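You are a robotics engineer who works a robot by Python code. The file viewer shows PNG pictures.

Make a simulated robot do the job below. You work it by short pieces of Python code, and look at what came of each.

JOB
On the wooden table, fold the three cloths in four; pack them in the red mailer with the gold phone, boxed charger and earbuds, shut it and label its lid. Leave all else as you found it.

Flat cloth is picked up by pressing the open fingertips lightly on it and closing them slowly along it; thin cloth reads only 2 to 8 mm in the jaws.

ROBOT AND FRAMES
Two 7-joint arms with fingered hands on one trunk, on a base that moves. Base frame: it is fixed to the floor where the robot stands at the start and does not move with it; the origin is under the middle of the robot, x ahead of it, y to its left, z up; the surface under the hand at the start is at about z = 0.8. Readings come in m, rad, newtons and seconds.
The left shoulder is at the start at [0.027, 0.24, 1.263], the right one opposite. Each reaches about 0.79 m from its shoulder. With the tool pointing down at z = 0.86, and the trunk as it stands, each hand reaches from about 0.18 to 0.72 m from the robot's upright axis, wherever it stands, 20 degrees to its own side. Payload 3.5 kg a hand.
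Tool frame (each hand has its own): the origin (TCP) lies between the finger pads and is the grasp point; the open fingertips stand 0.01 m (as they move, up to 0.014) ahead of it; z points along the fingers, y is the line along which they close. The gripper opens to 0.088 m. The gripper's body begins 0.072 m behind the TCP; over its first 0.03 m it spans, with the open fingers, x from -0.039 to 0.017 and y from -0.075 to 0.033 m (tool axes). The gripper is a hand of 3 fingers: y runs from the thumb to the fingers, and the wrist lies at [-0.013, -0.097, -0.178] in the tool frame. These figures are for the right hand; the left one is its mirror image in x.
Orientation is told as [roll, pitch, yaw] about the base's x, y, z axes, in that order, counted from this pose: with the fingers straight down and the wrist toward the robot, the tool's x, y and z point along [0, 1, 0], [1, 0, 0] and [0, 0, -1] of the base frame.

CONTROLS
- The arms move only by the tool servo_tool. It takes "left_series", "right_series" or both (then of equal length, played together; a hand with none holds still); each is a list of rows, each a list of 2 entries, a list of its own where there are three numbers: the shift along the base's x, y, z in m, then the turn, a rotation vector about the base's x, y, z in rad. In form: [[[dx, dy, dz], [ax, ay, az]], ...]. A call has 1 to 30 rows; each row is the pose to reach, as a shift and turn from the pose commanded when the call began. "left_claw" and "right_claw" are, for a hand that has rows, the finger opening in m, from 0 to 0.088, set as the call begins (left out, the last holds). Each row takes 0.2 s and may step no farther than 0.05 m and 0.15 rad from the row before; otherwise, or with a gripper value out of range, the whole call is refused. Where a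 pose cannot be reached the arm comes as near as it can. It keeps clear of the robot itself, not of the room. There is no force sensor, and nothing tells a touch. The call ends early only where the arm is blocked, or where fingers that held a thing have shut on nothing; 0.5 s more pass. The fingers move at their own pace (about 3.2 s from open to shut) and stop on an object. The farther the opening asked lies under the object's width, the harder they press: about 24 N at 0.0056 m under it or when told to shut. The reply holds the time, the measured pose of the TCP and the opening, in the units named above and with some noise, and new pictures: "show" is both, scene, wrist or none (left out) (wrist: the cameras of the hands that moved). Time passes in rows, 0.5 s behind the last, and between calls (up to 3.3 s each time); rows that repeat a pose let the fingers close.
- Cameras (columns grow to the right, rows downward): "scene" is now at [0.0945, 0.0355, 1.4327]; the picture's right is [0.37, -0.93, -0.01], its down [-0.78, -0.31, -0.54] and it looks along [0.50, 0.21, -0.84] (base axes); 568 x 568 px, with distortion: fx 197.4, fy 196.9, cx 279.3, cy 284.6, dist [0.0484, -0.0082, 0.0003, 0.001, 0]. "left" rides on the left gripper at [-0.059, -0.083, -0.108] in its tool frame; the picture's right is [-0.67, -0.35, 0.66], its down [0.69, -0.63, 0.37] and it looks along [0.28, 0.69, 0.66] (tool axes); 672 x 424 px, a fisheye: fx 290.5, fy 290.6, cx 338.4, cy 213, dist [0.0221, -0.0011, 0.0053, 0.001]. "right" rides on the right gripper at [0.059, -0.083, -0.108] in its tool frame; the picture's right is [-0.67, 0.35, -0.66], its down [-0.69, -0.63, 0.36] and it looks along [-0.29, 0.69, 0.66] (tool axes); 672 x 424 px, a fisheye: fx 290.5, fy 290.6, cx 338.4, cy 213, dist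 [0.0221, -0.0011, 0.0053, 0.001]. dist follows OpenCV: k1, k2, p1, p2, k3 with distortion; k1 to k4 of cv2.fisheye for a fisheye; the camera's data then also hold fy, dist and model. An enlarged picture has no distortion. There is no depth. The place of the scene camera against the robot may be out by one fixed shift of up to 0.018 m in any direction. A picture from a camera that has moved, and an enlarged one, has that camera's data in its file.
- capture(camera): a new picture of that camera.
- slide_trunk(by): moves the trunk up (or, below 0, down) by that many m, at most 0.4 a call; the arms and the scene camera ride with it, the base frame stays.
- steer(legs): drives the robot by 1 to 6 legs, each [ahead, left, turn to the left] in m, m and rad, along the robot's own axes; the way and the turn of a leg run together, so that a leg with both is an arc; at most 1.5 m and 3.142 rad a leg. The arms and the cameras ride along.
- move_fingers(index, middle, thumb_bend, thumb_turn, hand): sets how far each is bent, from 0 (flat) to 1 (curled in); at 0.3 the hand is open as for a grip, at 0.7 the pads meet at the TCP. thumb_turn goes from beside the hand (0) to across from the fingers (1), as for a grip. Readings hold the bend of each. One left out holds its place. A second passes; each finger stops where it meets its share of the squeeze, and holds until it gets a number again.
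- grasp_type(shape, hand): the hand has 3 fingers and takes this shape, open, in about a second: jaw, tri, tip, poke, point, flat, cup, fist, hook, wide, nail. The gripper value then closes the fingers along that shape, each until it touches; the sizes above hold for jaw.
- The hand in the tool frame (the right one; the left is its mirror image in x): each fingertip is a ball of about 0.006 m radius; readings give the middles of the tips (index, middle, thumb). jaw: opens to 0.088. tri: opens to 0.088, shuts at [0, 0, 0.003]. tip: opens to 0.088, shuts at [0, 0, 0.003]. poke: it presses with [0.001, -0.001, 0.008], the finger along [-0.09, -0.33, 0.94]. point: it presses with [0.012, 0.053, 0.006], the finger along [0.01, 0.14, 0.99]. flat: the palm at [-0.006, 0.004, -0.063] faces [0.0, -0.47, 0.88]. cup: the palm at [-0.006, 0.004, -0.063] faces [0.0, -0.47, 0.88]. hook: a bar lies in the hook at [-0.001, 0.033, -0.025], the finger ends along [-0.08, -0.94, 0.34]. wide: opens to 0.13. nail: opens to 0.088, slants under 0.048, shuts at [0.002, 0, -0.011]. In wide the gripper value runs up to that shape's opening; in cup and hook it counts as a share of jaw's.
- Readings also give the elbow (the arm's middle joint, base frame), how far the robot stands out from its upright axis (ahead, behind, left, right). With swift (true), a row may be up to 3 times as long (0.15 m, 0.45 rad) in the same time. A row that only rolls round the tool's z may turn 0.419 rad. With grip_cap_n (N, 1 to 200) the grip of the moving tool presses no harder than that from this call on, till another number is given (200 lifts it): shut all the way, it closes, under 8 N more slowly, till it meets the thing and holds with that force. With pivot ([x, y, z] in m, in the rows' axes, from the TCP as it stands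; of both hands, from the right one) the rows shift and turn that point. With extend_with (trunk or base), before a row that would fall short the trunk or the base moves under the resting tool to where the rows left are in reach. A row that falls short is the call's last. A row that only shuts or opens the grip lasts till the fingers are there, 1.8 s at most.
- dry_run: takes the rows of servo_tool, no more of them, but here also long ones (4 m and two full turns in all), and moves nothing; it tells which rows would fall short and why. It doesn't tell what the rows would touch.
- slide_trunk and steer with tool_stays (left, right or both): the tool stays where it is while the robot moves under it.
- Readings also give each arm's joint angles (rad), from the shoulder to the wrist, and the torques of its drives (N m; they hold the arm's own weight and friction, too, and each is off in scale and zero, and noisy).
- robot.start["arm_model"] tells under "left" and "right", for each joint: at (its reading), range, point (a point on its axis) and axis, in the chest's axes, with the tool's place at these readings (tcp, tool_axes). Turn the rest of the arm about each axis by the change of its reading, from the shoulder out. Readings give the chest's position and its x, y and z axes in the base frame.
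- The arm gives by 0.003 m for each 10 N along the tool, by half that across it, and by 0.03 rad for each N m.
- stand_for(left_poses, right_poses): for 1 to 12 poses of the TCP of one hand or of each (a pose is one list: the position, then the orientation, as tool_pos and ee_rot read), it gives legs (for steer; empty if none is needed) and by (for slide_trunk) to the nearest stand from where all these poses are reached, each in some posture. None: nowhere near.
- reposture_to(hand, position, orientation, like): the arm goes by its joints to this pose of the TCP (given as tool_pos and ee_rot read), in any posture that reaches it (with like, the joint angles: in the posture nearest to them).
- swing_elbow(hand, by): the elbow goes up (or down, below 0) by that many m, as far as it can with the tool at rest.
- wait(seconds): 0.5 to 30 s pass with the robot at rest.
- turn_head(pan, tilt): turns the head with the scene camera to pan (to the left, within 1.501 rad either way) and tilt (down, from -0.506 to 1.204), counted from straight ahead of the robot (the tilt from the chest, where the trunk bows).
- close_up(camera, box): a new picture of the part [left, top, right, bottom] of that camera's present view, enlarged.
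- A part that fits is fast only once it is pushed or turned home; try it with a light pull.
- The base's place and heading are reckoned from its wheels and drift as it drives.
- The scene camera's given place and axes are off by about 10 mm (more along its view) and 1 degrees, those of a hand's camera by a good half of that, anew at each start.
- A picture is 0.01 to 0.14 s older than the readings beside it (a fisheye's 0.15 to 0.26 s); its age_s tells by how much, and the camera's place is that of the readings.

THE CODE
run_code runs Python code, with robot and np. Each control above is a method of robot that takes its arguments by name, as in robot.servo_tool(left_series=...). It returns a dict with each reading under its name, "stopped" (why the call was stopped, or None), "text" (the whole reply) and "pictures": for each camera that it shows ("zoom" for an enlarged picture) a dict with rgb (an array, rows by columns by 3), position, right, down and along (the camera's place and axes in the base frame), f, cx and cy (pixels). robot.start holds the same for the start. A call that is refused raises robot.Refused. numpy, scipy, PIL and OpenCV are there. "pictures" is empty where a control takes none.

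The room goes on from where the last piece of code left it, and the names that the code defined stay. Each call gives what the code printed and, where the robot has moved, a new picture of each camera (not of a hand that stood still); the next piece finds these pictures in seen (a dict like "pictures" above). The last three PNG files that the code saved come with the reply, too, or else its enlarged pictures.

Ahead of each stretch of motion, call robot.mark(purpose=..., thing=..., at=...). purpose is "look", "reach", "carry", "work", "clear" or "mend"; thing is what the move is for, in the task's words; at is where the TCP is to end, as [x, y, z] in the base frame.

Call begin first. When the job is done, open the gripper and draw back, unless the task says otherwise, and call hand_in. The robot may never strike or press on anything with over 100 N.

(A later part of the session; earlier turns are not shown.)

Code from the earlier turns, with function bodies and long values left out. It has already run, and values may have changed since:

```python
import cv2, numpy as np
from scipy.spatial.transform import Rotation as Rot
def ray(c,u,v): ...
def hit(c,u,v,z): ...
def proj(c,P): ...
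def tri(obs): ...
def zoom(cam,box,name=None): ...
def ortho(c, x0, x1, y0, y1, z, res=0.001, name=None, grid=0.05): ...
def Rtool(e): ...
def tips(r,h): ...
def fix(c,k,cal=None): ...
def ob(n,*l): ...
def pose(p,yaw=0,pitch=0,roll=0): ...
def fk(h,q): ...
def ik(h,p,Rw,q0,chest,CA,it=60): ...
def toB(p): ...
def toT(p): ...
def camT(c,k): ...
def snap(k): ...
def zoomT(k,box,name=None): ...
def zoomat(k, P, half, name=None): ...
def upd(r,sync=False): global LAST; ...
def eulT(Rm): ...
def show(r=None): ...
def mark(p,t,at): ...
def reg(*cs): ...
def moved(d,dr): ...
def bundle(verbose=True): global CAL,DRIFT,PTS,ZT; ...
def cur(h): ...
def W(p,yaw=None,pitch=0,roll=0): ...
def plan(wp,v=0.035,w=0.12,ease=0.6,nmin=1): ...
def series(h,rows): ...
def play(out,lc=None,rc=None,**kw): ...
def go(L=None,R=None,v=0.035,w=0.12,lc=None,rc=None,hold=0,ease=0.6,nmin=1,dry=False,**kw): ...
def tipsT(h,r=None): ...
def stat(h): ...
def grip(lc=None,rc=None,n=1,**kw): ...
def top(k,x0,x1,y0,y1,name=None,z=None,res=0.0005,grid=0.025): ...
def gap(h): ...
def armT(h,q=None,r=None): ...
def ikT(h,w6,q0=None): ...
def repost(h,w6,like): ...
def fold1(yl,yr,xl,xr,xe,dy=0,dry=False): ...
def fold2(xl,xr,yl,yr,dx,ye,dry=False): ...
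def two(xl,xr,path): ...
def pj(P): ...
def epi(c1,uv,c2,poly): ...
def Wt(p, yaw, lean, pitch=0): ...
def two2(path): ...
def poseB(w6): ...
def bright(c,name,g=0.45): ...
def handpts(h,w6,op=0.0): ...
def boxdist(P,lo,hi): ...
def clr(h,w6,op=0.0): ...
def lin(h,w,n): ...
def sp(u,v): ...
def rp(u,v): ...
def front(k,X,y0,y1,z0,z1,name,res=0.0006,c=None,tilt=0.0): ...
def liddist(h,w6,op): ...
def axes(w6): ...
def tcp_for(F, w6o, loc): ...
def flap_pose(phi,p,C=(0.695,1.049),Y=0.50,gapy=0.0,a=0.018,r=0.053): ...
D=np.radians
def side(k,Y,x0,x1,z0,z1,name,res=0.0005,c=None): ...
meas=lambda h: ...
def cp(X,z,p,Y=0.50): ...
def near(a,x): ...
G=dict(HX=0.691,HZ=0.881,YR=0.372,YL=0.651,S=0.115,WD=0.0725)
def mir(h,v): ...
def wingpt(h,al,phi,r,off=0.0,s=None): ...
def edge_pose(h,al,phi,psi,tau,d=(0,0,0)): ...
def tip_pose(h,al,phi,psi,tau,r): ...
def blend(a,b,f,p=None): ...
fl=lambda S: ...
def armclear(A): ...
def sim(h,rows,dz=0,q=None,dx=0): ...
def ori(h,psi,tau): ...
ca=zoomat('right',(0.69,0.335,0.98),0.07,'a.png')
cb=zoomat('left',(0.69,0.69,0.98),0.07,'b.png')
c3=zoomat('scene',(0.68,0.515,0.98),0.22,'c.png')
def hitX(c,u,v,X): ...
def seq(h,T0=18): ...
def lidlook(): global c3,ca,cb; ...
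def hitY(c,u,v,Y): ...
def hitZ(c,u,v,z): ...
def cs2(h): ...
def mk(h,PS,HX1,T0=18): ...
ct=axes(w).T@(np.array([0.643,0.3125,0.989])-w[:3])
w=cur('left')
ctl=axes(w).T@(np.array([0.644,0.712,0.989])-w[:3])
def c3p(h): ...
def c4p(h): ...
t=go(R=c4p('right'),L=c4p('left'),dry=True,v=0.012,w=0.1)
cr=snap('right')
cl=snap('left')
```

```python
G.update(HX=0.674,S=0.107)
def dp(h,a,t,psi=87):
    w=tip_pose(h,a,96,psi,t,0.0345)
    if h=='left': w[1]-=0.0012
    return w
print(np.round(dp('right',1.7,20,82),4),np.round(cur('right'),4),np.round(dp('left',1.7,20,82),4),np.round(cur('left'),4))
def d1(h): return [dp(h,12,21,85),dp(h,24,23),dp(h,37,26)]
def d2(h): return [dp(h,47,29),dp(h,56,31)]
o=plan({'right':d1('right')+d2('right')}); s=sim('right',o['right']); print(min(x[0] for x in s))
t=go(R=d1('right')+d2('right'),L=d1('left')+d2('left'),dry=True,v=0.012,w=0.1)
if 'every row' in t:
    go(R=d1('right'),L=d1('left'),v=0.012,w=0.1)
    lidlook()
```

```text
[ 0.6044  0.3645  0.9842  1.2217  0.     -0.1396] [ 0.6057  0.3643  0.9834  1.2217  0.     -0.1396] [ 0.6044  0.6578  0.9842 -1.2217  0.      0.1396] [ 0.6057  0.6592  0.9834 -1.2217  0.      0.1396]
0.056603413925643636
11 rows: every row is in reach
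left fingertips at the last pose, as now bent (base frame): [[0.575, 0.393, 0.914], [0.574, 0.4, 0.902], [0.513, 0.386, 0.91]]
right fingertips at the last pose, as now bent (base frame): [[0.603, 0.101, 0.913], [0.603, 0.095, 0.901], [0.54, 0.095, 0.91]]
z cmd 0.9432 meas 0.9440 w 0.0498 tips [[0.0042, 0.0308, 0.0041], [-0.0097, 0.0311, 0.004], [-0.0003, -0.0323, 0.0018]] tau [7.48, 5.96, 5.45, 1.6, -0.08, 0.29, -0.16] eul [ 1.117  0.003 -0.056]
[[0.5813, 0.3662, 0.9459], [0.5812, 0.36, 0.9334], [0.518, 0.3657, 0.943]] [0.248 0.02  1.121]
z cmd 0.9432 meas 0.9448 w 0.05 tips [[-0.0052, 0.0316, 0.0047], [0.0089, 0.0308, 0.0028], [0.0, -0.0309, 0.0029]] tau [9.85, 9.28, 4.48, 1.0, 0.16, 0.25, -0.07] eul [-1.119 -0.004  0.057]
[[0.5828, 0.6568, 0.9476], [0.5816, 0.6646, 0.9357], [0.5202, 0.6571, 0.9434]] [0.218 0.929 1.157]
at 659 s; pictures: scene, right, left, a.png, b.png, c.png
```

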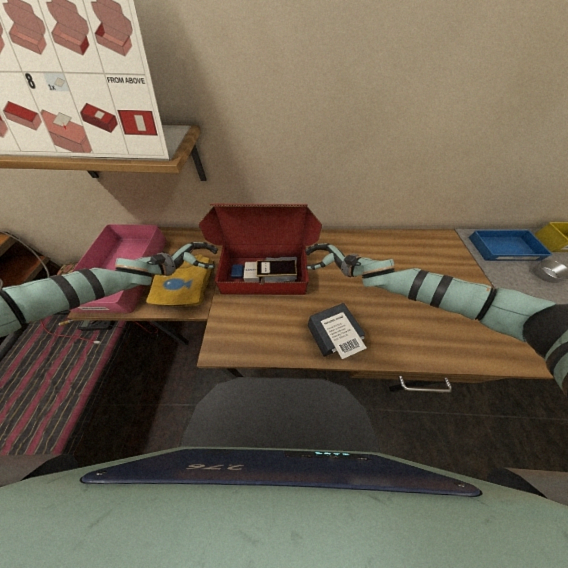

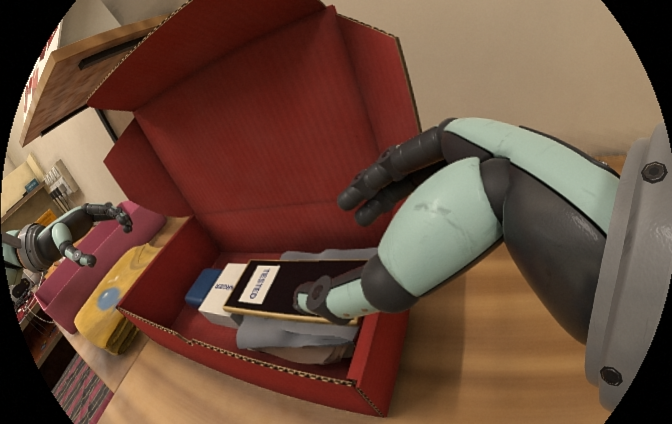

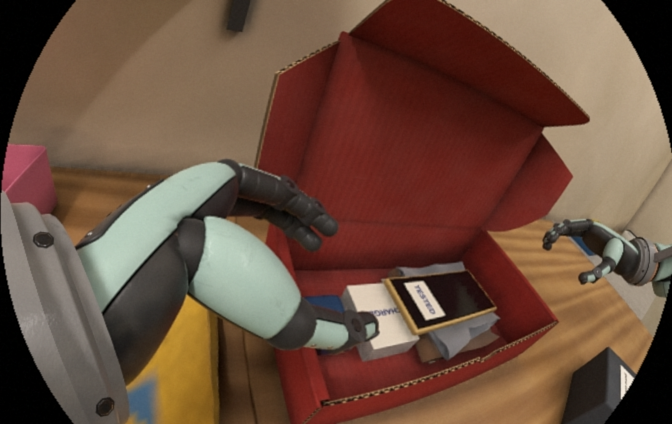

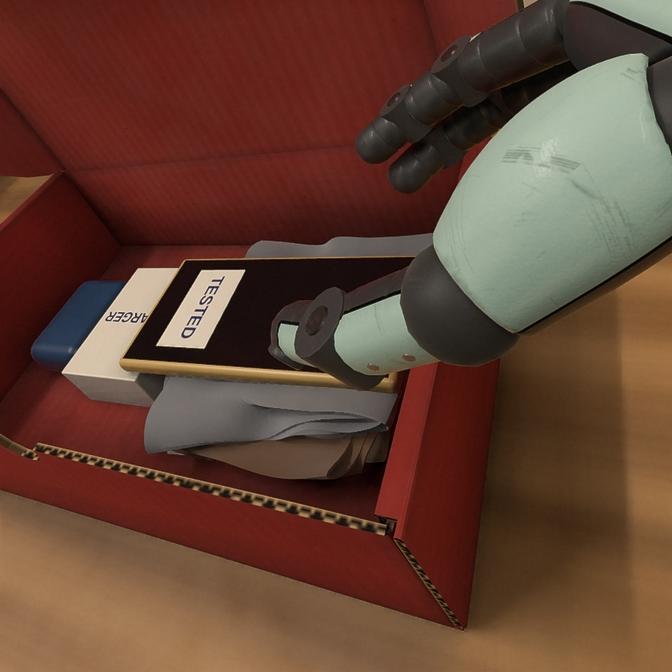

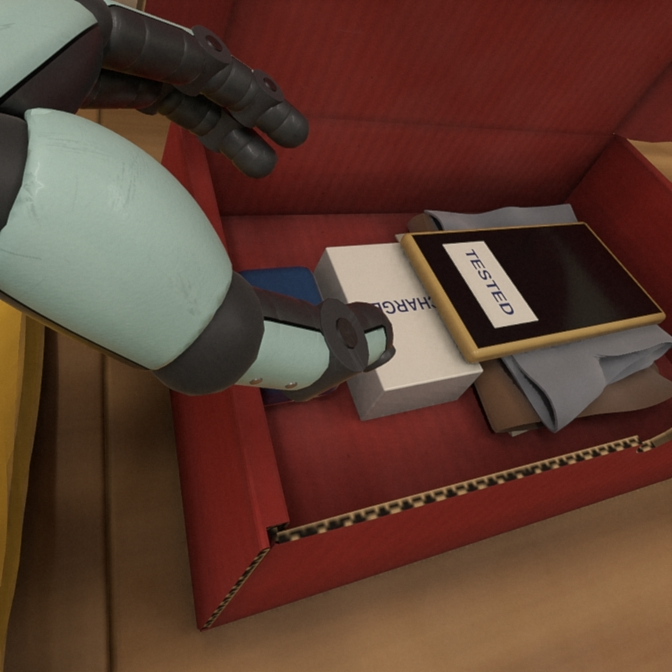

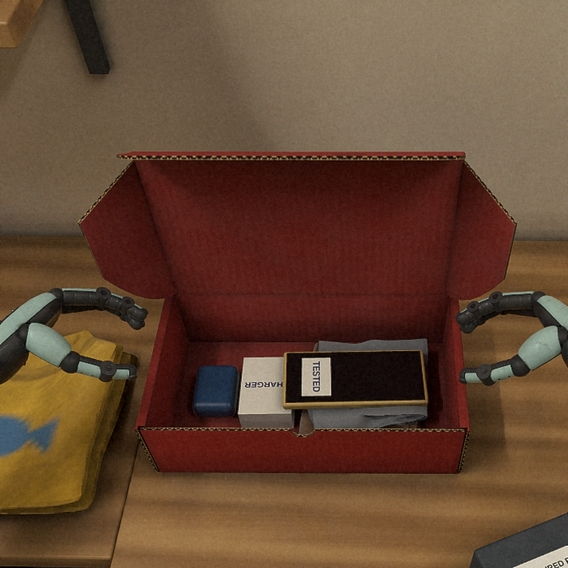

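```python
cr=snap('right'); cl=snap('left')
print('tips',tri([(cr,398,38),(c3,517,223)]),tri([(cl,277,73),(c3,78,221)]))
print('notch',tri([(cr,333,5),(c3,464,153)]),tri([(cl,342,31),(c3,129,153)]))
print('front',[np.round(hit(c3,*p,0.883),4) for p in [(135,428),(468,430)]])
cA=zoomT('scene',[40,200,230,340],'a.png'); cB=zoomT('right',[20,180,220,380],'b.png')
```

```text
tips (array([0.6216, 0.3254, 1.019 ]), [7.441922703590537e-05, 7.441922703586266e-05]) (array([0.6238, 0.6994, 1.0185]), [0.000485080873325577, 0.0004850808733259065])
notch (array([0.673 , 0.3699, 1.0505]), [0.0005964227090085589, 0.0005964227090086838]) (array([0.6725, 0.6557, 1.05  ]), [0.0006935041770372, 0.0006935041770373197])
front [array([0.502 , 0.6664, 0.883 ]), array([0.5011, 0.3597, 0.883 ])]
at 659 s; pictures: a.png, b.png
```

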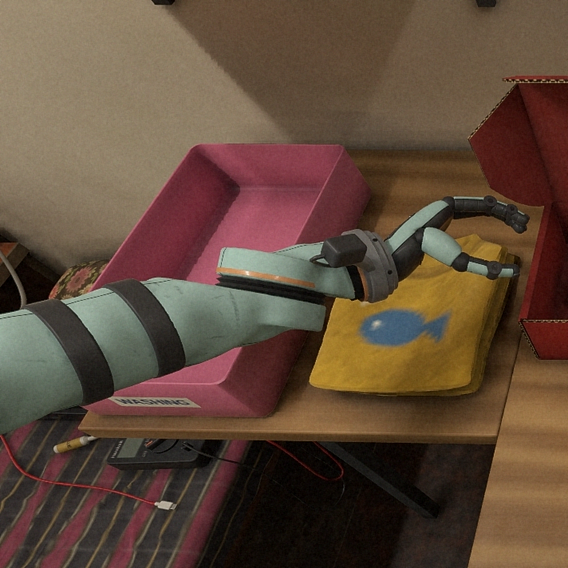

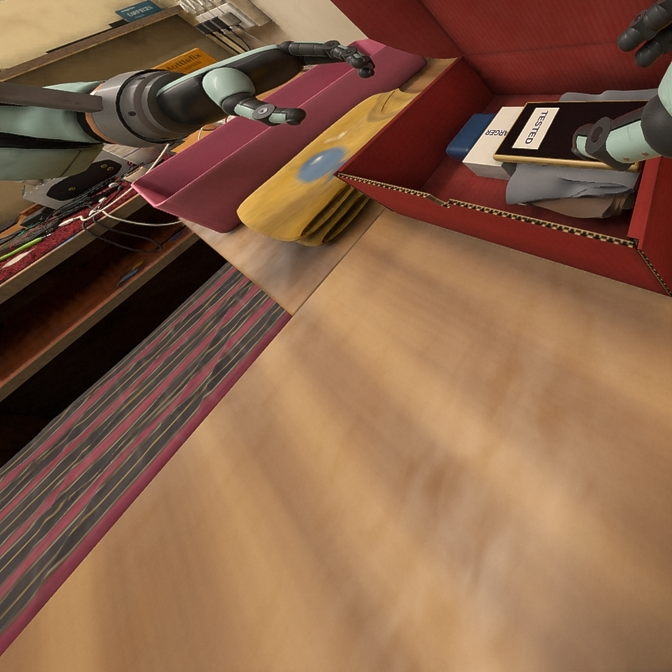

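```python
print('tray near-right rim',tri([(cA,224,383),(cB,157,203)]),'shirt',tri([(cA,310,380),(cB,238,212)]),'fish eye',tri([(cA,377,326),(cB,311,171)]))
G.update(HX=0.674,HZ=0.882); OP=0.042
TH_=(0,-0.027,0.003)
def lori(h,al,psi,tau):
    b=[np.pi/2-D(tau),0,D(psi)-np.pi/2] if h=='right' else [-(np.pi/2-D(tau)),0,np.pi/2-D(psi)]
    Rm=Rot.from_euler('y',-D(al)).as_matrix()@Rtool(np.array(b))
    return list(near(np.r_[0,0,0,eulT(Rm)],[0,0,0]+b)[3:])
def lpt(h,al,s,b,i):
    al=D(al); u=np.array([-np.sin(al),0,np.cos(al)]); bb=np.array([np.cos(al),0,np.sin(al)])
    return np.array([G['HX'],G['YR'] if h=='right' else G['YL'],G['HZ']])+s*u+b*bb+i*np.array([0,1 if h=='right' else -1,0])
def corner(h,al,s=0.118,b=-0.042,i=-0.003,psi=111,tau=20): return tcp_for(lpt(h,al,s,b,i),lori(h,al,psi,tau),TH_)
def tipsof(h,w): return [np.round(np.array(w[:3])+axes(w)@mir(h,p),4) for p in ((0.005,0.027,0.003),(-0.009,0.028,0.003),TH_)]
def cseq(h):
    c0=cur(h); sg=-1 if h=='right' else 1
    a=[[c0[0]+0.015,c0[1]+sg*0.05,0.965,*lori(h,0,92,23)], corner(h,0,b=-0.06,i=-0.078,psi=102), corner(h,0,b=-0.031,i=-0.058,psi=110)]
    f=[corner(h,0,b=-0.030,i=-0.036),corner(h,0,b=-0.037,i=-0.020),corner(h,1,b=-0.042,i=-0.003)]
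    d=[corner(h,al,tau=t) for al,t in ((15,21),(30,23),(45,27),(58,30))]
    return a,f,d
CR=cseq('right'); CL=cseq('left')
for h,Cq in (('right',CR),('left',CL)):
    ws=sum(Cq,[]); s=sim(h,plan({h:ws})[h],dz=-0.09,dx=0.025); print(h,min(x[0] for x in s),max(x[1] for x in s))
    s=sim(h,ws,dz=-0.09,dx=0.025)
    for w,x in zip(ws,s): P=handpts(h,w,OP); print(np.round(w,3),tipsof(h,w),'wr',np.round(x[4],3),'el',np.round(x[3],2),'lowest',np.round(P[P[:,2].argmin()],3))
```

```text
tray near-right rim (array([0.4289, 0.9417, 0.8851]), [0.002636232132992777, 0.00263623213299284]) shirt (array([0.4531, 0.8915, 0.838 ]), [0.0016331553899606576, 0.001633155389960669]) fish eye (array([0.5177, 0.8393, 0.8382]), [0.005036990702754018, 0.005036990702753969])
right 0.03636587510574746 0.00029171461816330217
[0.565 0.311 0.965 1.169 0.    0.035] [array([0.5922, 0.317 , 0.9684]), array([0.5934, 0.3116, 0.9555]), array([0.5383, 0.3132, 0.9638])] wr [0.474 0.139 1.023] el [ 0.27 -0.03  1.13] lowest [0.598 0.309 0.949]
[0.641 0.293 1.001 1.222 0.    0.209] [array([0.6665, 0.3034, 1.0047]), array([0.6684, 0.2989, 0.9915]), array([0.614 , 0.2905, 1.    ])] wr [0.582 0.106 1.05 ] el [0.33 0.02 1.16] lowest [0.674 0.298 0.985]
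[0.669 0.317 1.001 1.222 0.    0.349] [array([0.6932, 0.3306, 1.0047]), array([0.6957, 0.3264, 0.9915]), array([0.643 , 0.3105, 1.    ])] wr [0.637 0.123 1.05 ] el [0.37 0.08 1.15] lowest [0.701 0.326 0.985]
[0.67  0.34  1.001 1.222 0.    0.367] [array([0.6938, 0.3534, 1.0047]), array([0.6965, 0.3493, 0.9915]), array([0.644 , 0.3325, 1.    ])] wr [0.641 0.145 1.05 ] el [0.38 0.1  1.15] lowest [0.702 0.349 0.985]
[0.663 0.356 1.001 1.222 0.    0.367] [array([0.6868, 0.3694, 1.0047]), array([0.6895, 0.3653, 0.9915]), array([0.637 , 0.3485, 1.    ])] wr [0.634 0.161 1.05 ] el [0.37 0.09 1.15] lowest [0.695 0.365 0.985]
[ 0.656  0.373  1.001  1.215 -0.016  0.367] [array([0.6797, 0.3864, 1.0048]), array([0.6825, 0.3823, 0.9917]), array([0.6299, 0.3655, 0.9992])] wr [0.626 0.178 1.049] el [0.37 0.09 1.15] lowest [0.688 0.382 0.985]
[ 0.628  0.373  0.993  1.109 -0.244  0.378] [array([0.6498, 0.3865, 1.0025]), array([0.6558, 0.3822, 0.9906]), array([0.6029, 0.3655, 0.9851])] wr [0.586 0.179 1.035] el [0.35 0.05 1.14] lowest [0.6   0.36  0.976]
[ 0.601  0.373  0.977  0.965 -0.486  0.417] [array([0.6194, 0.3867, 0.992 ]), array([0.6283, 0.3819, 0.9823]), array([0.5786, 0.3655, 0.9632])] wr [0.546 0.18  1.012] el [0.32 0.02 1.1 ] lowest [0.578 0.36  0.954]
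[ 0.578  0.373  0.955  0.755 -0.721  0.497] [array([0.5928, 0.387 , 0.974 ]), array([0.6039, 0.3814, 0.9674]), array([0.5609, 0.3655, 0.9357])] wr [0.507 0.185 0.982] el [0.29 0.01 1.05] lowest [0.562 0.36  0.927]
[ 0.564  0.373  0.932  0.526 -0.914  0.627] [array([0.5742, 0.3872, 0.9532]), array([0.5863, 0.381 , 0.9497]), array([0.5517, 0.3655, 0.9089])] wr [0.481 0.188 0.945] el [0.25 0.02 1.  ] lowest [0.493 0.241 0.897]
left 0.0953111726830032 0.0008915554341059488
[ 0.565  0.711  0.965 -1.169  0.    -0.035] [array([0.5922, 0.7053, 0.9684]), array([0.5934, 0.7107, 0.9555]), array([0.5383, 0.7091, 0.9638])] wr [0.474 0.883 1.023] el [0.23 0.96 1.16] lowest [0.598 0.713 0.949]
[ 0.641  0.73   1.001 -1.222  0.    -0.209] [array([0.6665, 0.7201, 1.0047]), array([0.6684, 0.7246, 0.9915]), array([0.614, 0.733, 1.   ])] wr [0.582 0.918 1.05 ] el [0.31 0.9  1.15] lowest [0.674 0.726 0.985]
[ 0.669  0.706  1.001 -1.222  0.    -0.349] [array([0.6932, 0.6929, 1.0047]), array([0.6957, 0.6971, 0.9915]), array([0.643, 0.713, 1.   ])] wr [0.636 0.9   1.05 ] el [0.38 0.79 1.12] lowest [0.701 0.698 0.985]
[ 0.67   0.684  1.001 -1.222  0.    -0.367] [array([0.6938, 0.6701, 1.0047]), array([0.6965, 0.6742, 0.9915]), array([0.644, 0.691, 1.   ])] wr [0.642 0.879 1.05 ] el [0.37 0.81 1.12] lowest [0.702 0.675 0.985]
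[ 0.663  0.668  1.001 -1.222  0.    -0.367] [array([0.6868, 0.6541, 1.0047]), array([0.6895, 0.6582, 0.9915]), array([0.637, 0.675, 1.   ])] wr [0.635 0.863 1.05 ] el [0.36 0.83 1.13] lowest [0.695 0.659 0.985]
[ 0.656  0.651  1.001 -1.215 -0.016 -0.367] [array([0.6797, 0.6371, 1.0048]), array([0.6825, 0.6412, 0.9917]), array([0.6299, 0.658 , 0.9992])] wr [0.627 0.846 1.049] el [0.35 0.85 1.14] lowest [0.688 0.642 0.985]
[ 0.628  0.651  0.993 -1.109 -0.244 -0.378] [array([0.6498, 0.637 , 1.0025]), array([0.6558, 0.6413, 0.9906]), array([0.6029, 0.658 , 0.9851])] wr [0.586 0.845 1.035] el [0.32 0.89 1.13] lowest [0.6   0.663 0.976]
[ 0.601  0.651  0.977 -0.965 -0.486 -0.417] [array([0.6194, 0.6368, 0.992 ]), array([0.6283, 0.6416, 0.9823]), array([0.5786, 0.658 , 0.9632])] wr [0.546 0.843 1.012] el [0.28 0.91 1.11] lowest [0.578 0.663 0.954]
[ 0.578  0.651  0.955 -0.755 -0.721 -0.497] [array([0.5928, 0.6365, 0.974 ]), array([0.6039, 0.6421, 0.9674]), array([0.5609, 0.658 , 0.9357])] wr [0.507 0.839 0.982] el [0.25 0.93 1.08] lowest [0.562 0.664 0.927]
[ 0.564  0.651  0.932 -0.526 -0.914 -0.627] [array([0.5742, 0.6363, 0.9532]), array([0.5863, 0.6425, 0.9497]), array([0.5517, 0.658 , 0.9089])] wr [0.481 0.835 0.945] el [0.22 0.92 1.04] lowest [0.493 0.782 0.897]
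at 659 s; pictures: none, as the robot has not moved
```

```python
for h,Cq in (('right',CR),('left',CL)): Cq[0][0][1]+=(-0.012 if h=='right' else 0.012)
mark('mend','red mailer',CR[1][-1][:3])
r=upd(robot.slide_trunk(by=-0.09,tool_stays='both'),True); print(r['stopped'],np.round(cur('right'),3),np.round(cur('left'),3))
t=go(R=sum(CR,[]),L=sum(CL,[]),dry=True,v=0.025)
if 'every row' in t:
    go(R=CR[0]+CR[1][:1],L=CL[0]+CL[1][:1],v=[0.03,0.03,0.02,0.012],w=0.1,rc=OP,lc=OP)
    lidlook()
```

```text
None [ 0.55   0.362  0.945  1.117  0.002 -0.054] [ 0.551  0.662  0.946 -1.119 -0.005  0.057]
24 rows: every row is in reach
left fingertips at the last pose, as now bent (base frame): [[0.588, 0.37, 0.955], [0.598, 0.378, 0.951], [0.559, 0.392, 0.905]]
right fingertips at the last pose, as now bent (base frame): [[0.612, 0.126, 0.954], [0.624, 0.121, 0.951], [0.587, 0.097, 0.905]]
z cmd 1.0010 meas 1.0003 w 0.0416 tips [[0.0049, 0.0273, 0.0026], [-0.0088, 0.0269, 0.0025], [-0.0002, -0.0271, 0.0022]] tau [10.67, 5.93, 4.74, -0.93, 0.32, 0.23, -0.13] eul [ 1.22  -0.002  0.363]
[[0.6951, 0.3522, 1.0041], [0.6965, 0.3476, 0.9912], [0.645, 0.3309, 0.9993]] [0.37  0.09  1.145]
z cmd 1.0010 meas 0.9995 w 0.0424 tips [[-0.0055, 0.0266, 0.0044], [0.0095, 0.0269, 0.0034], [-0.0006, -0.0273, 0.0026]] tau [14.31, 7.67, 2.35, -1.18, 0.6, 0.19, -0.11] eul [-1.225  0.002 -0.368]
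[[0.6946, 0.6692, 1.0031], [0.6971, 0.6747, 0.9894], [0.6456, 0.6917, 0.9992]] [0.368 0.819 1.124]
at 665 s; pictures: scene, right, left, a.png, b.png, c.png
```

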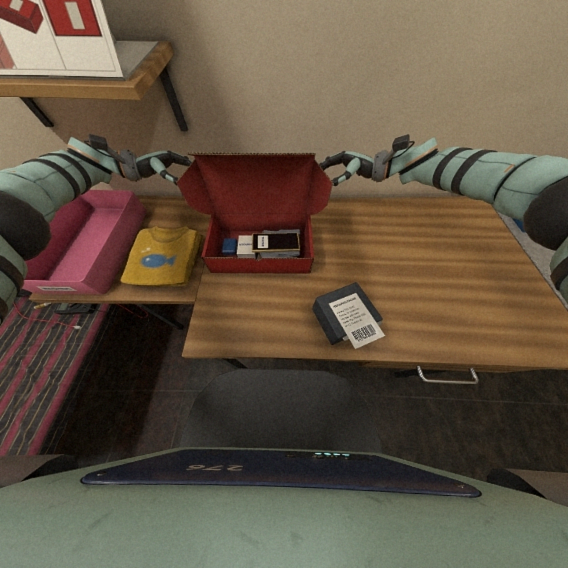

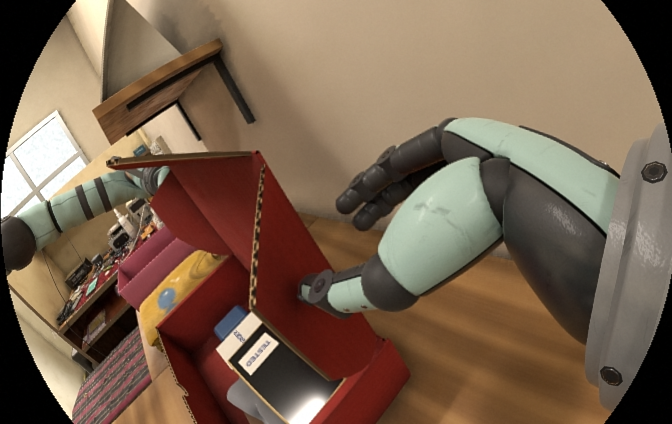

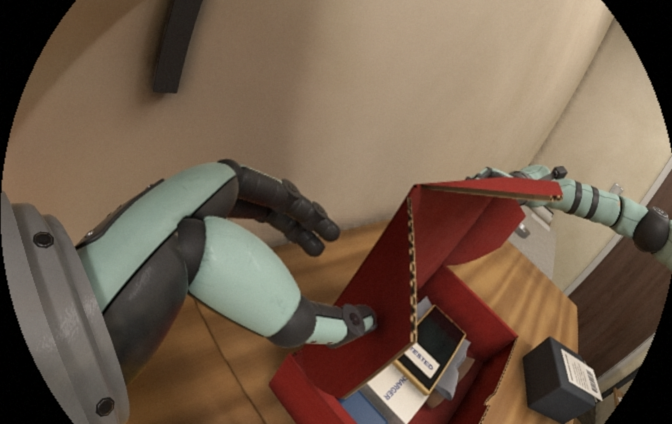

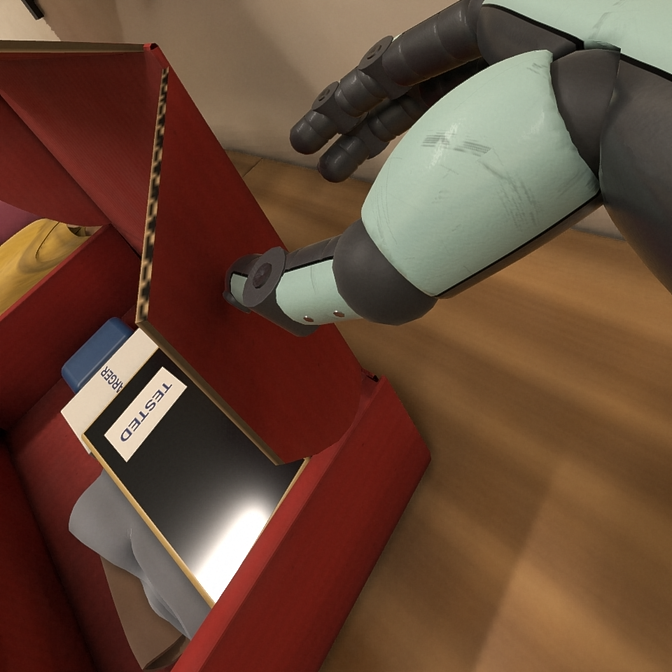

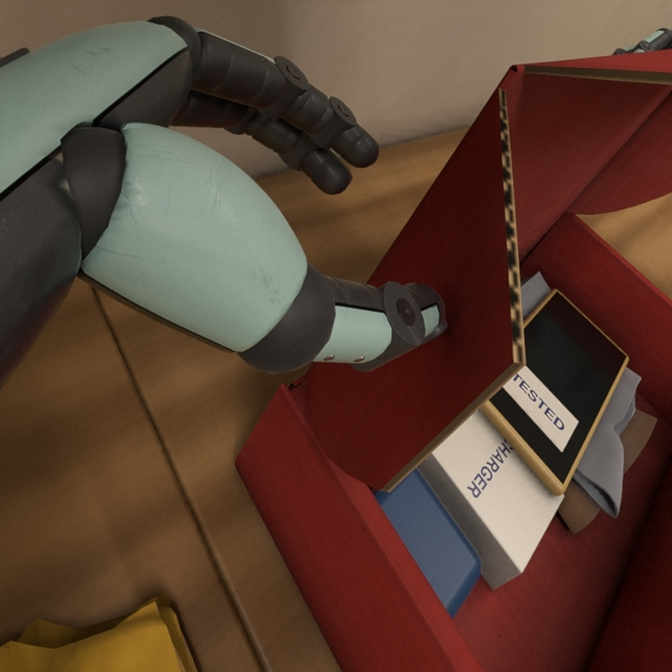

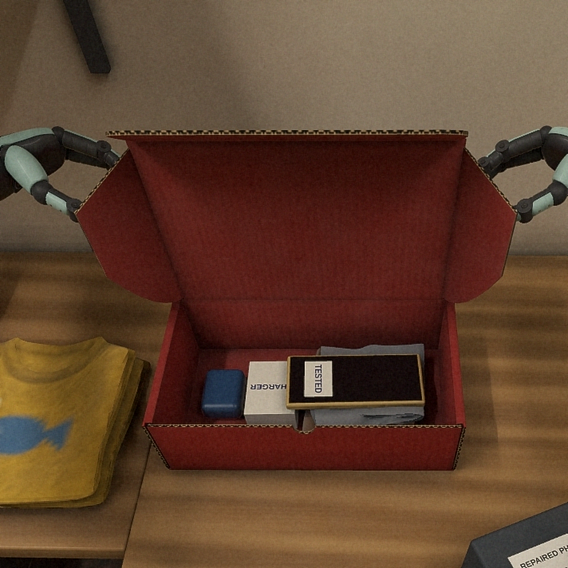

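```python
mark('work','red mailer',CR[2][-1][:3])
go(R=CR[1][1:],L=CL[1][1:],v=0.011,w=0.1)
lidlook()
```

```text
z cmd 1.0007 meas 0.9999 w 0.042 tips [[0.0049, 0.0273, 0.0026], [-0.0088, 0.0269, 0.0025], [-0.0014, -0.0276, 0.0036]] tau [11.26, 4.93, 5.39, 0.14, 0.47, 0.28, -0.02] eul [ 1.213 -0.014  0.366]
[[0.6801, 0.3854, 1.004], [0.6816, 0.3808, 0.9912], [0.6294, 0.3646, 0.9969]] [0.367 0.084 1.148]
z cmd 1.0007 meas 0.9993 w 0.0428 tips [[-0.0055, 0.0266, 0.0044], [0.0095, 0.0269, 0.0034], [0.0011, -0.0281, 0.0024]] tau [13.89, 6.51, 4.29, 0.26, 0.79, 0.34, -0.03] eul [-1.218 -0.014 -0.372]
[[0.6793, 0.6361, 1.0033], [0.682, 0.6416, 0.9896], [0.63, 0.6598, 0.997]] [0.348 0.855 1.133]
at 666 s; pictures: scene, right, left, a.png, b.png, c.png
```

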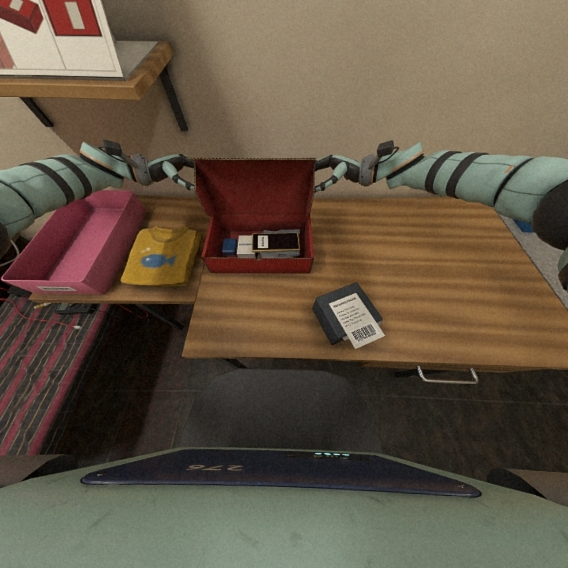

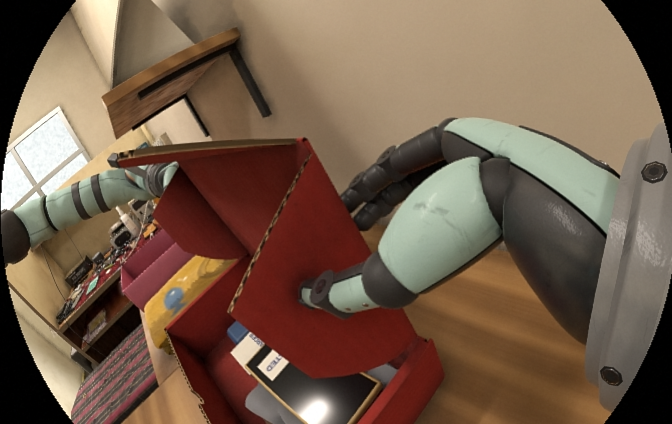

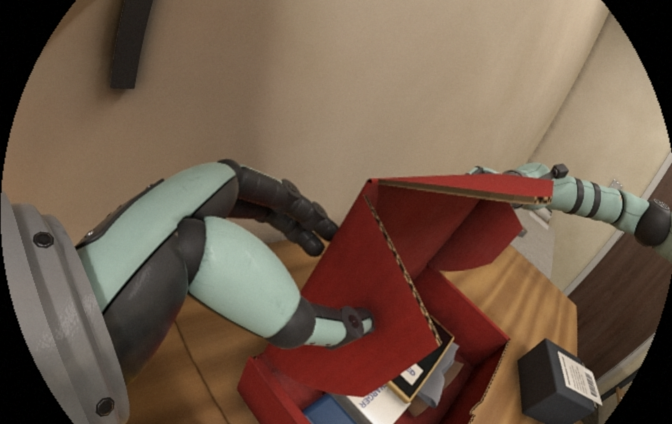

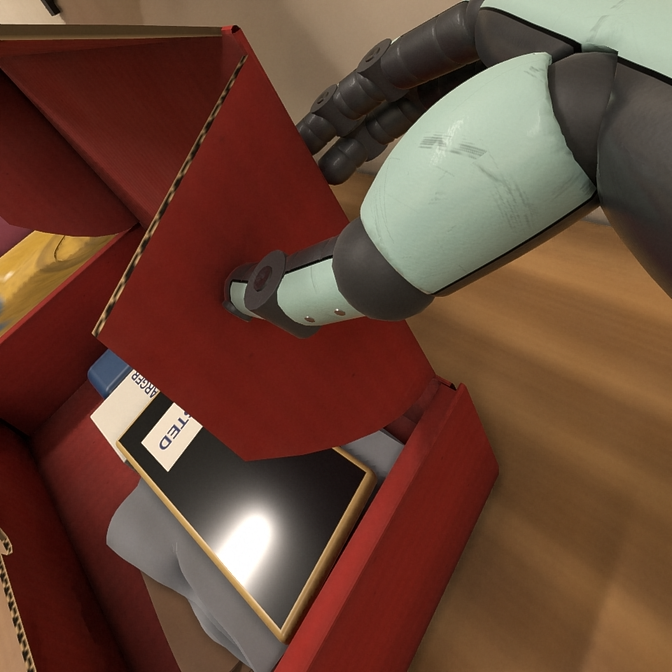

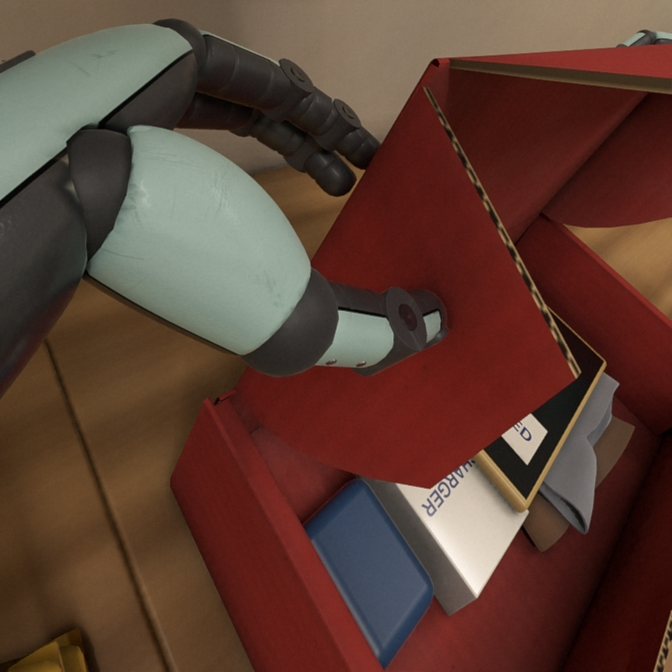

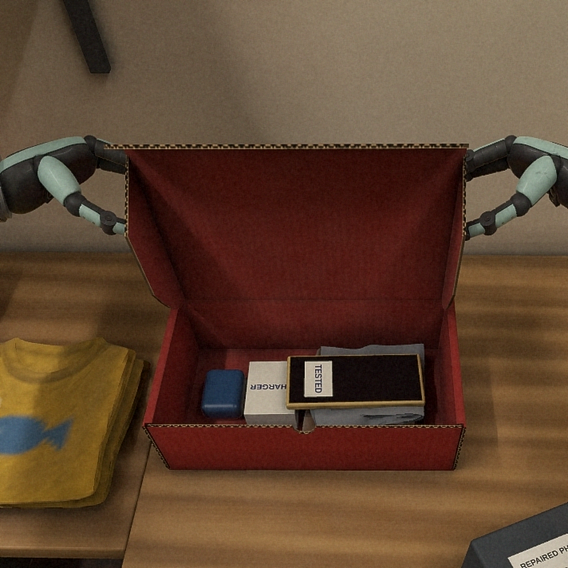

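```python
PR=tri([(ca,96,335),(c3,464,240)]); PL=tri([(cb,578,378),(c3,125,237)]); print(PR,PL)
print('notch',tri([(ca,237,27),(c3,467,149)]),tri([(cb,438,59),(c3,127,149)]))
if PR[0][1]>0.369 and PL[0][1]<0.655:
    go(R=CR[2][:2],L=CL[2][:2],v=0.012,w=0.08)
    lidlook()
```

```text
(array([0.5975, 0.3725, 1.0132]), [0.002107657623588994, 0.0021076576235892187]) (array([0.5979, 0.6526, 1.0142]), [0.00024574849860450464, 0.0002457484986047587])
notch (array([0.6633, 0.3692, 1.0499]), [0.0023248837880851963, 0.002324883788085386]) (array([0.6651, 0.6521, 1.0491]), [0.0017262373037889456, 0.0017262373037889678])
z cmd 0.9773 meas 0.9768 w 0.0432 tips [[0.0052, 0.0279, 0.0035], [-0.0088, 0.0269, 0.0025], [0.0, -0.0289, 0.0032]] tau [8.83, 4.73, 4.8, 1.02, -0.07, 0.22, -0.13] eul [ 0.963 -0.487  0.42 ]
[[0.6195, 0.3857, 0.9919], [0.627, 0.3794, 0.9817], [0.5767, 0.3631, 0.9617]] [0.315 0.023 1.095]
z cmd 0.9773 meas 0.9762 w 0.0442 tips [[-0.0052, 0.0269, 0.0028], [0.0095, 0.0269, 0.0034], [0.0, -0.0297, 0.0026]] tau [10.97, 7.46, 4.32, 0.75, 0.21, 0.2, -0.09] eul [-0.965 -0.482 -0.419]
[[0.6193, 0.6372, 0.991], [0.6278, 0.6421, 0.98], [0.5765, 0.6597, 0.9611]] [0.28  0.918 1.103]
at 668 s; pictures: scene, right, left, a.png, b.png, c.png
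```

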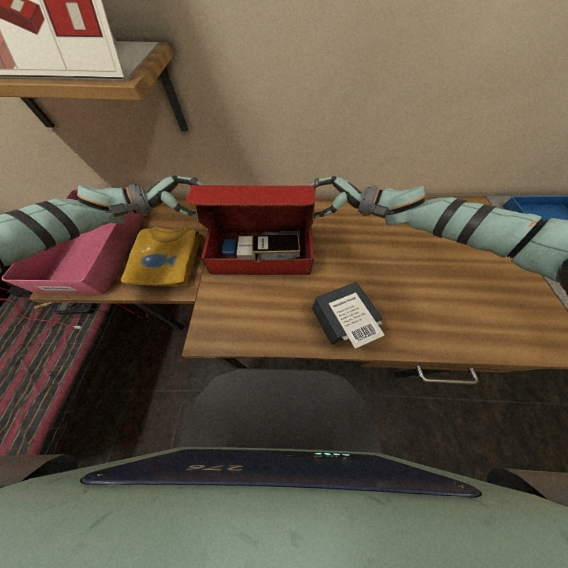

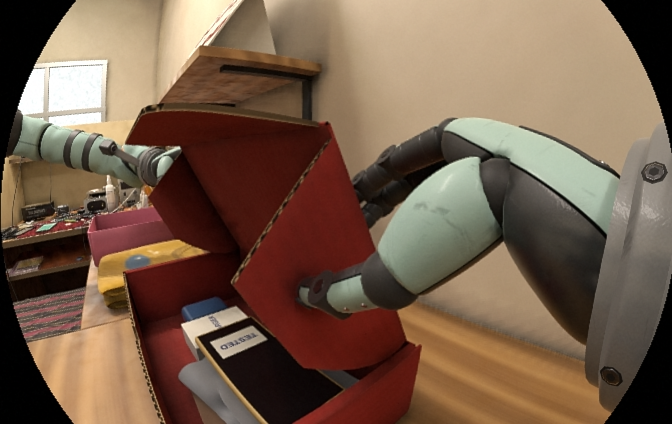

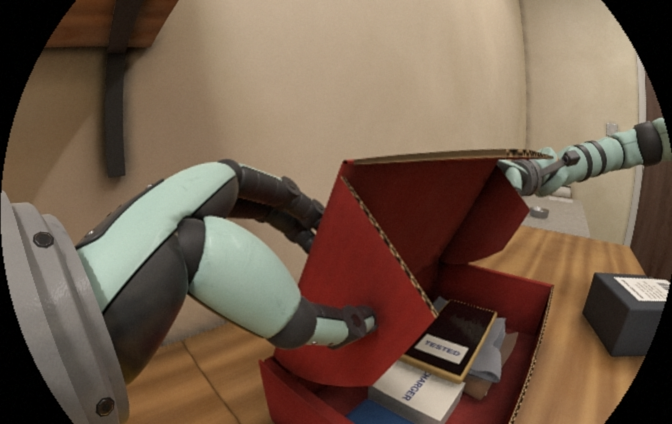

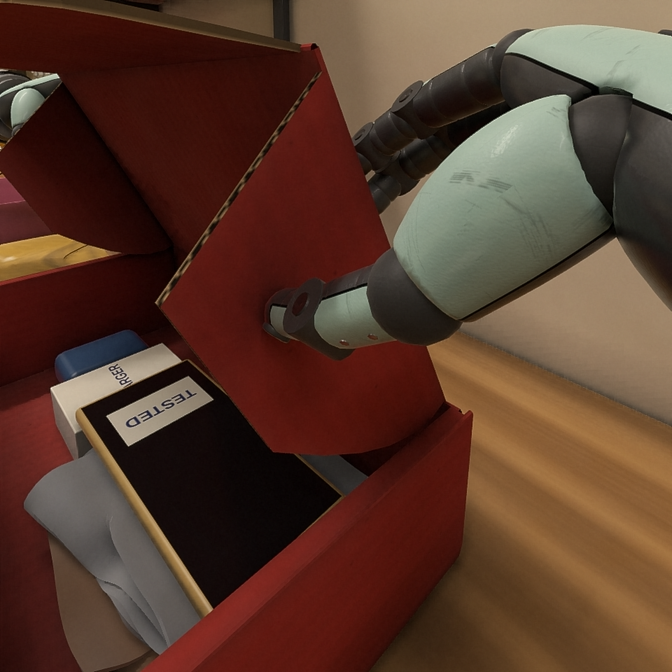

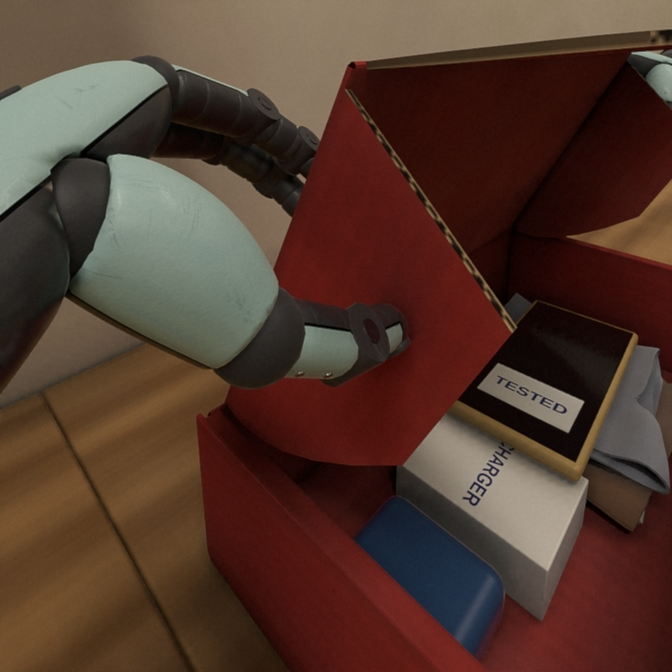

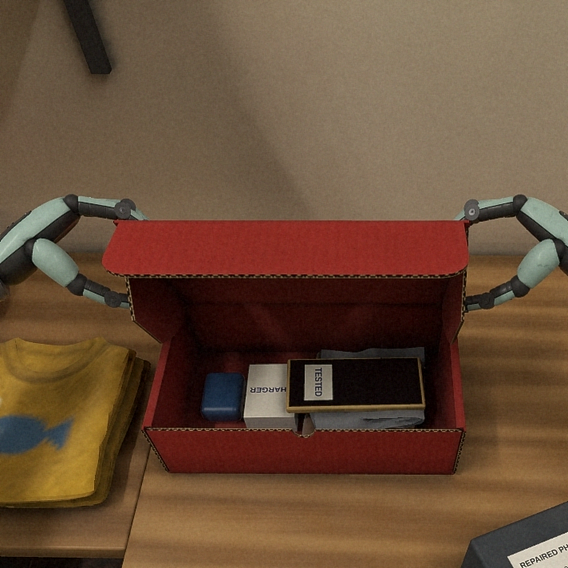

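```python
PR=tri([(ca,159,305),(c3,463,325)]); PL=tri([(cb,514,330),(c3,133,321)]); print(PR,PL)
print('notch',tri([(ca,312,44),(c3,469,223)]),tri([(cb,354,63),(c3,117,221)]))
print('front',[np.round(hit(c3,*p,0.883),4) for p in [(144,428),(465,429)]])
G['HX']=0.671
def d3(h): return [corner(h,45,i=-0.0015,tau=27),corner(h,58,i=-0.0015,tau=30)]
if PR[0][1]>0.367 and PL[0][1]<0.657:
    go(R=d3('right'),L=d3('left'),v=0.012,w=0.08)
    lidlook()
```

```text
(array([0.5442, 0.3704, 0.972 ]), [0.0026541971717048618, 0.0026541971717049416]) (array([0.5459, 0.6511, 0.9726]), [0.0009714200255246224, 0.0009714200255245154])
notch (array([0.5908, 0.3699, 1.0323]), [0.001189667476939389, 0.0011896674769397238]) (array([0.5943, 0.6525, 1.032 ]), [0.0009030300643605728, 0.0009030300643602371])
front [array([0.498 , 0.6639, 0.883 ]), array([0.4974, 0.3591, 0.883 ])]
z cmd 0.9319 meas 0.9309 w 0.041 tips [[0.0057, 0.027, 0.004], [-0.0088, 0.0269, 0.0025], [0.001, -0.0266, 0.0023]] tau [7.58, 4.45, 4.63, 2.83, 0.08, 0.49, -0.06] eul [ 0.522 -0.911  0.63 ]
[[0.5705, 0.388, 0.9518], [0.5821, 0.3799, 0.9481], [0.5474, 0.365, 0.909]] [0.246 0.021 0.998]
z cmd 0.9319 meas 0.9315 w 0.0378 tips [[-0.0046, 0.0255, 0.0035], [0.0092, 0.0242, 0.003], [0.0002, -0.0248, 0.0021]] tau [8.32, 8.72, 3.73, 2.8, 0.21, 0.11, -0.04] eul [-0.529 -0.909 -0.627]
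[[0.5712, 0.6357, 0.9512], [0.5818, 0.643, 0.9461], [0.5497, 0.6572, 0.9108]] [0.218 0.927 1.033]
at 670 s; pictures: scene, right, left, a.png, b.png, c.png
```

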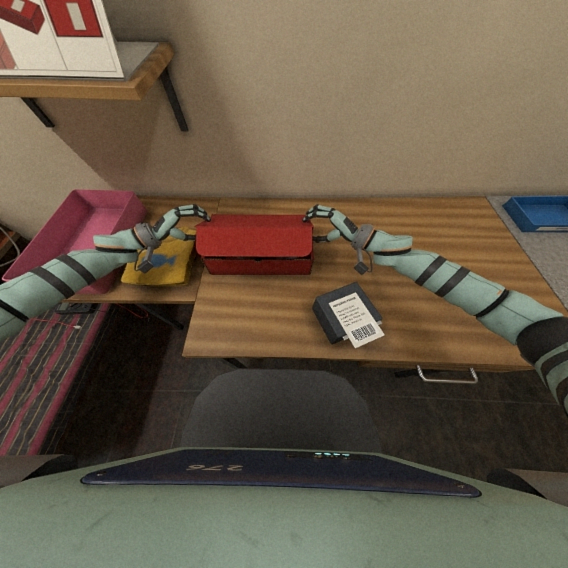

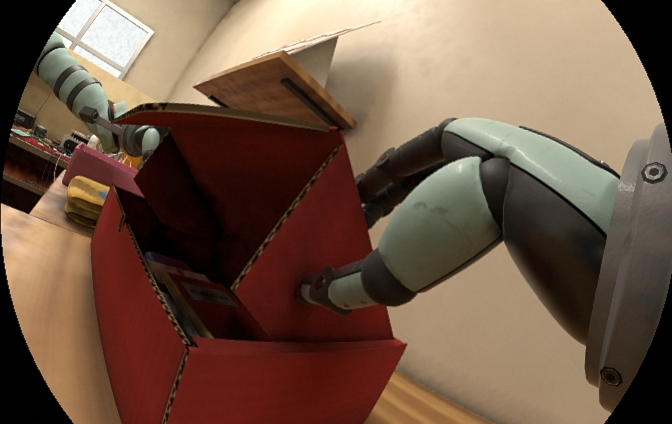

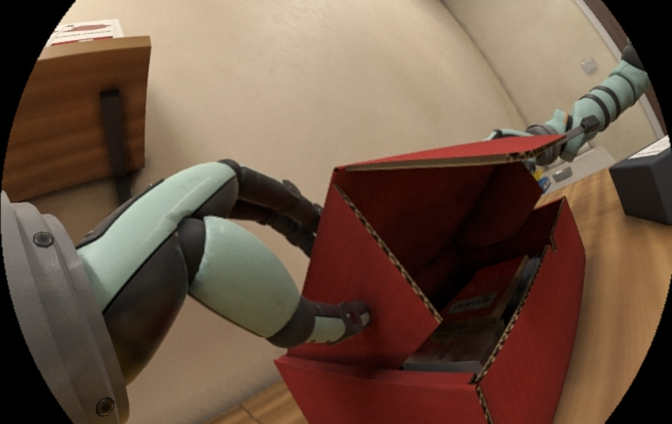

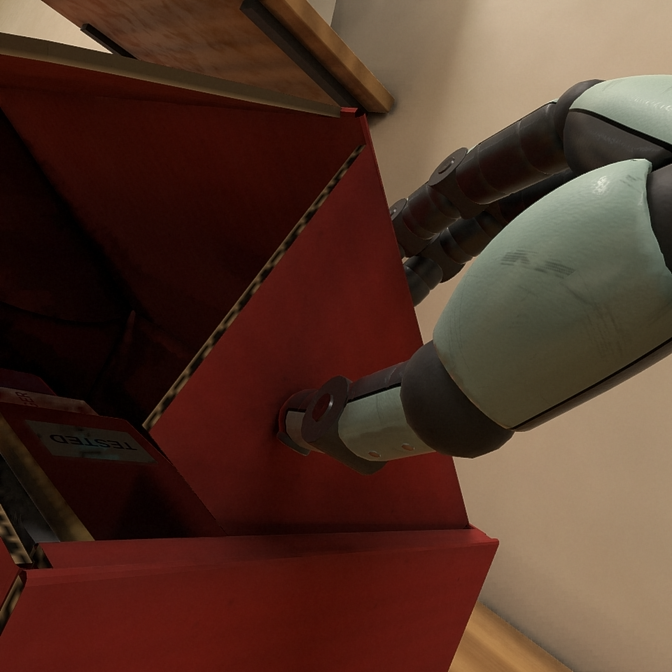

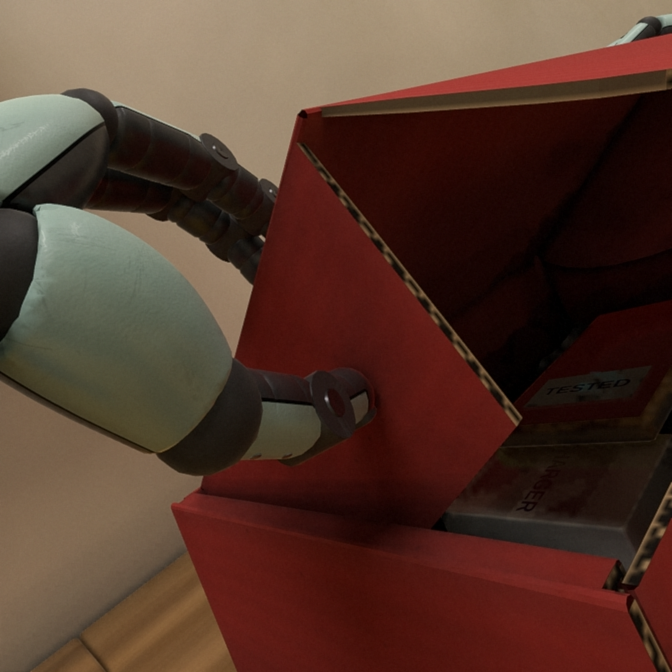

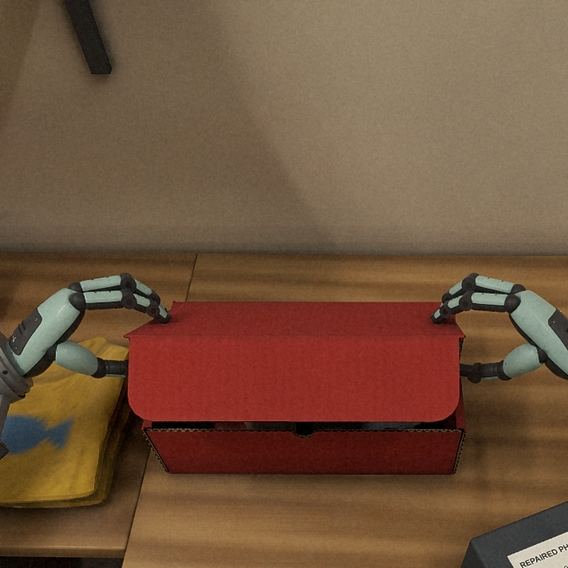

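```python
print('notch',tri([(ca,359,111),(c3,463,338)]),tri([(cb,303,112),(c3,126,337)]))
print('front',[np.round(hit(c3,*p,0.883),4) for p in [(142,429),(466,430)]],'back',hit(c3,440,304,0.884),hit(c3,173,303,0.884))
print('flap edge',epi(c3,(200,421),snap('left'),[(545,148),(555,140),(566,134)]))
def lp(al,s,b,Y): 
    P=lpt('left',al,s,b,0); P[1]=Y; return P
def flapthumb(al,phi,r,Y):
    th=D(al+phi); return lp(al,0.168,0,Y)+r*np.array([-np.sin(th),0,np.cos(th)])+0.0078*np.array([np.cos(th),0,np.sin(th)])
YF=0.513; OF=0.044; THF=(0,-0.028,0.003)
def fp(al,phi,r,p): return tcp_for(flapthumb(al,phi,r,YF),[0,p,0],THF)
for a in [(58,55,0.05,-0.7),(58,75,0.048,-0.7),(58,92,0.046,-0.7),(58,107,0.044,-0.7),(69,107,0.044,-0.5)]:
    w=fp(*a); F=np.array(w[:3])+axes(w)@[0,0.028,0.003]; al=D(a[0]); rel=F-lp(a[0],0,0,YF)
    print(a,np.round(w,3),'finger s,b',round(rel@[-np.sin(al),0,np.cos(al)],4),round(rel@[np.cos(al),0,np.sin(al)],4),'thumb',np.round(flapthumb(*a[:3],YF),4))
```

```text
notch (array([0.5259, 0.3708, 0.9726]), [0.0010556750964896419, 0.0010556750964896562]) (array([0.5263, 0.6538, 0.9733]), [0.0009886067996104232, 0.0009886067996104796])
front [array([0.4966, 0.6658, 0.883 ]), array([0.496 , 0.3582, 0.883 ])] back [0.6624 0.3738 0.884 ] [0.6642 0.6644 0.884 ]
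flap edge (array([0.4604, 0.5889, 0.9441]), 0.0, array([548., 146.]))
(58, 55, 0.05, -0.7) [ 0.499  0.513  0.979  0.    -0.7    0.   ] finger s,b 0.1859 0.0168 thumb [0.4795 0.513  0.9587]
(58, 75, 0.048, -0.7) [ 0.508  0.513  0.964  0.    -0.7    0.   ] finger s,b 0.1708 0.0089 thumb [0.4881 0.513  0.944 ]
(58, 92, 0.046, -0.7) [ 0.518  0.513  0.955  0.    -0.7    0.   ] finger s,b 0.157 0.007 thumb [0.4988 0.513  0.9351]
(58, 107, 0.044, -0.7) [ 0.529  0.513  0.951  0.    -0.7    0.   ] finger s,b 0.1454 0.0089 thumb [0.5096 0.513  0.9305]
(69, 107, 0.044, -0.5) [ 0.526  0.513  0.915  0.    -0.5    0.   ] finger s,b 0.1263 -0.0017 thumb [0.5033 0.513  0.8989]
at 670 s; pictures: none, as the robot has not moved
```

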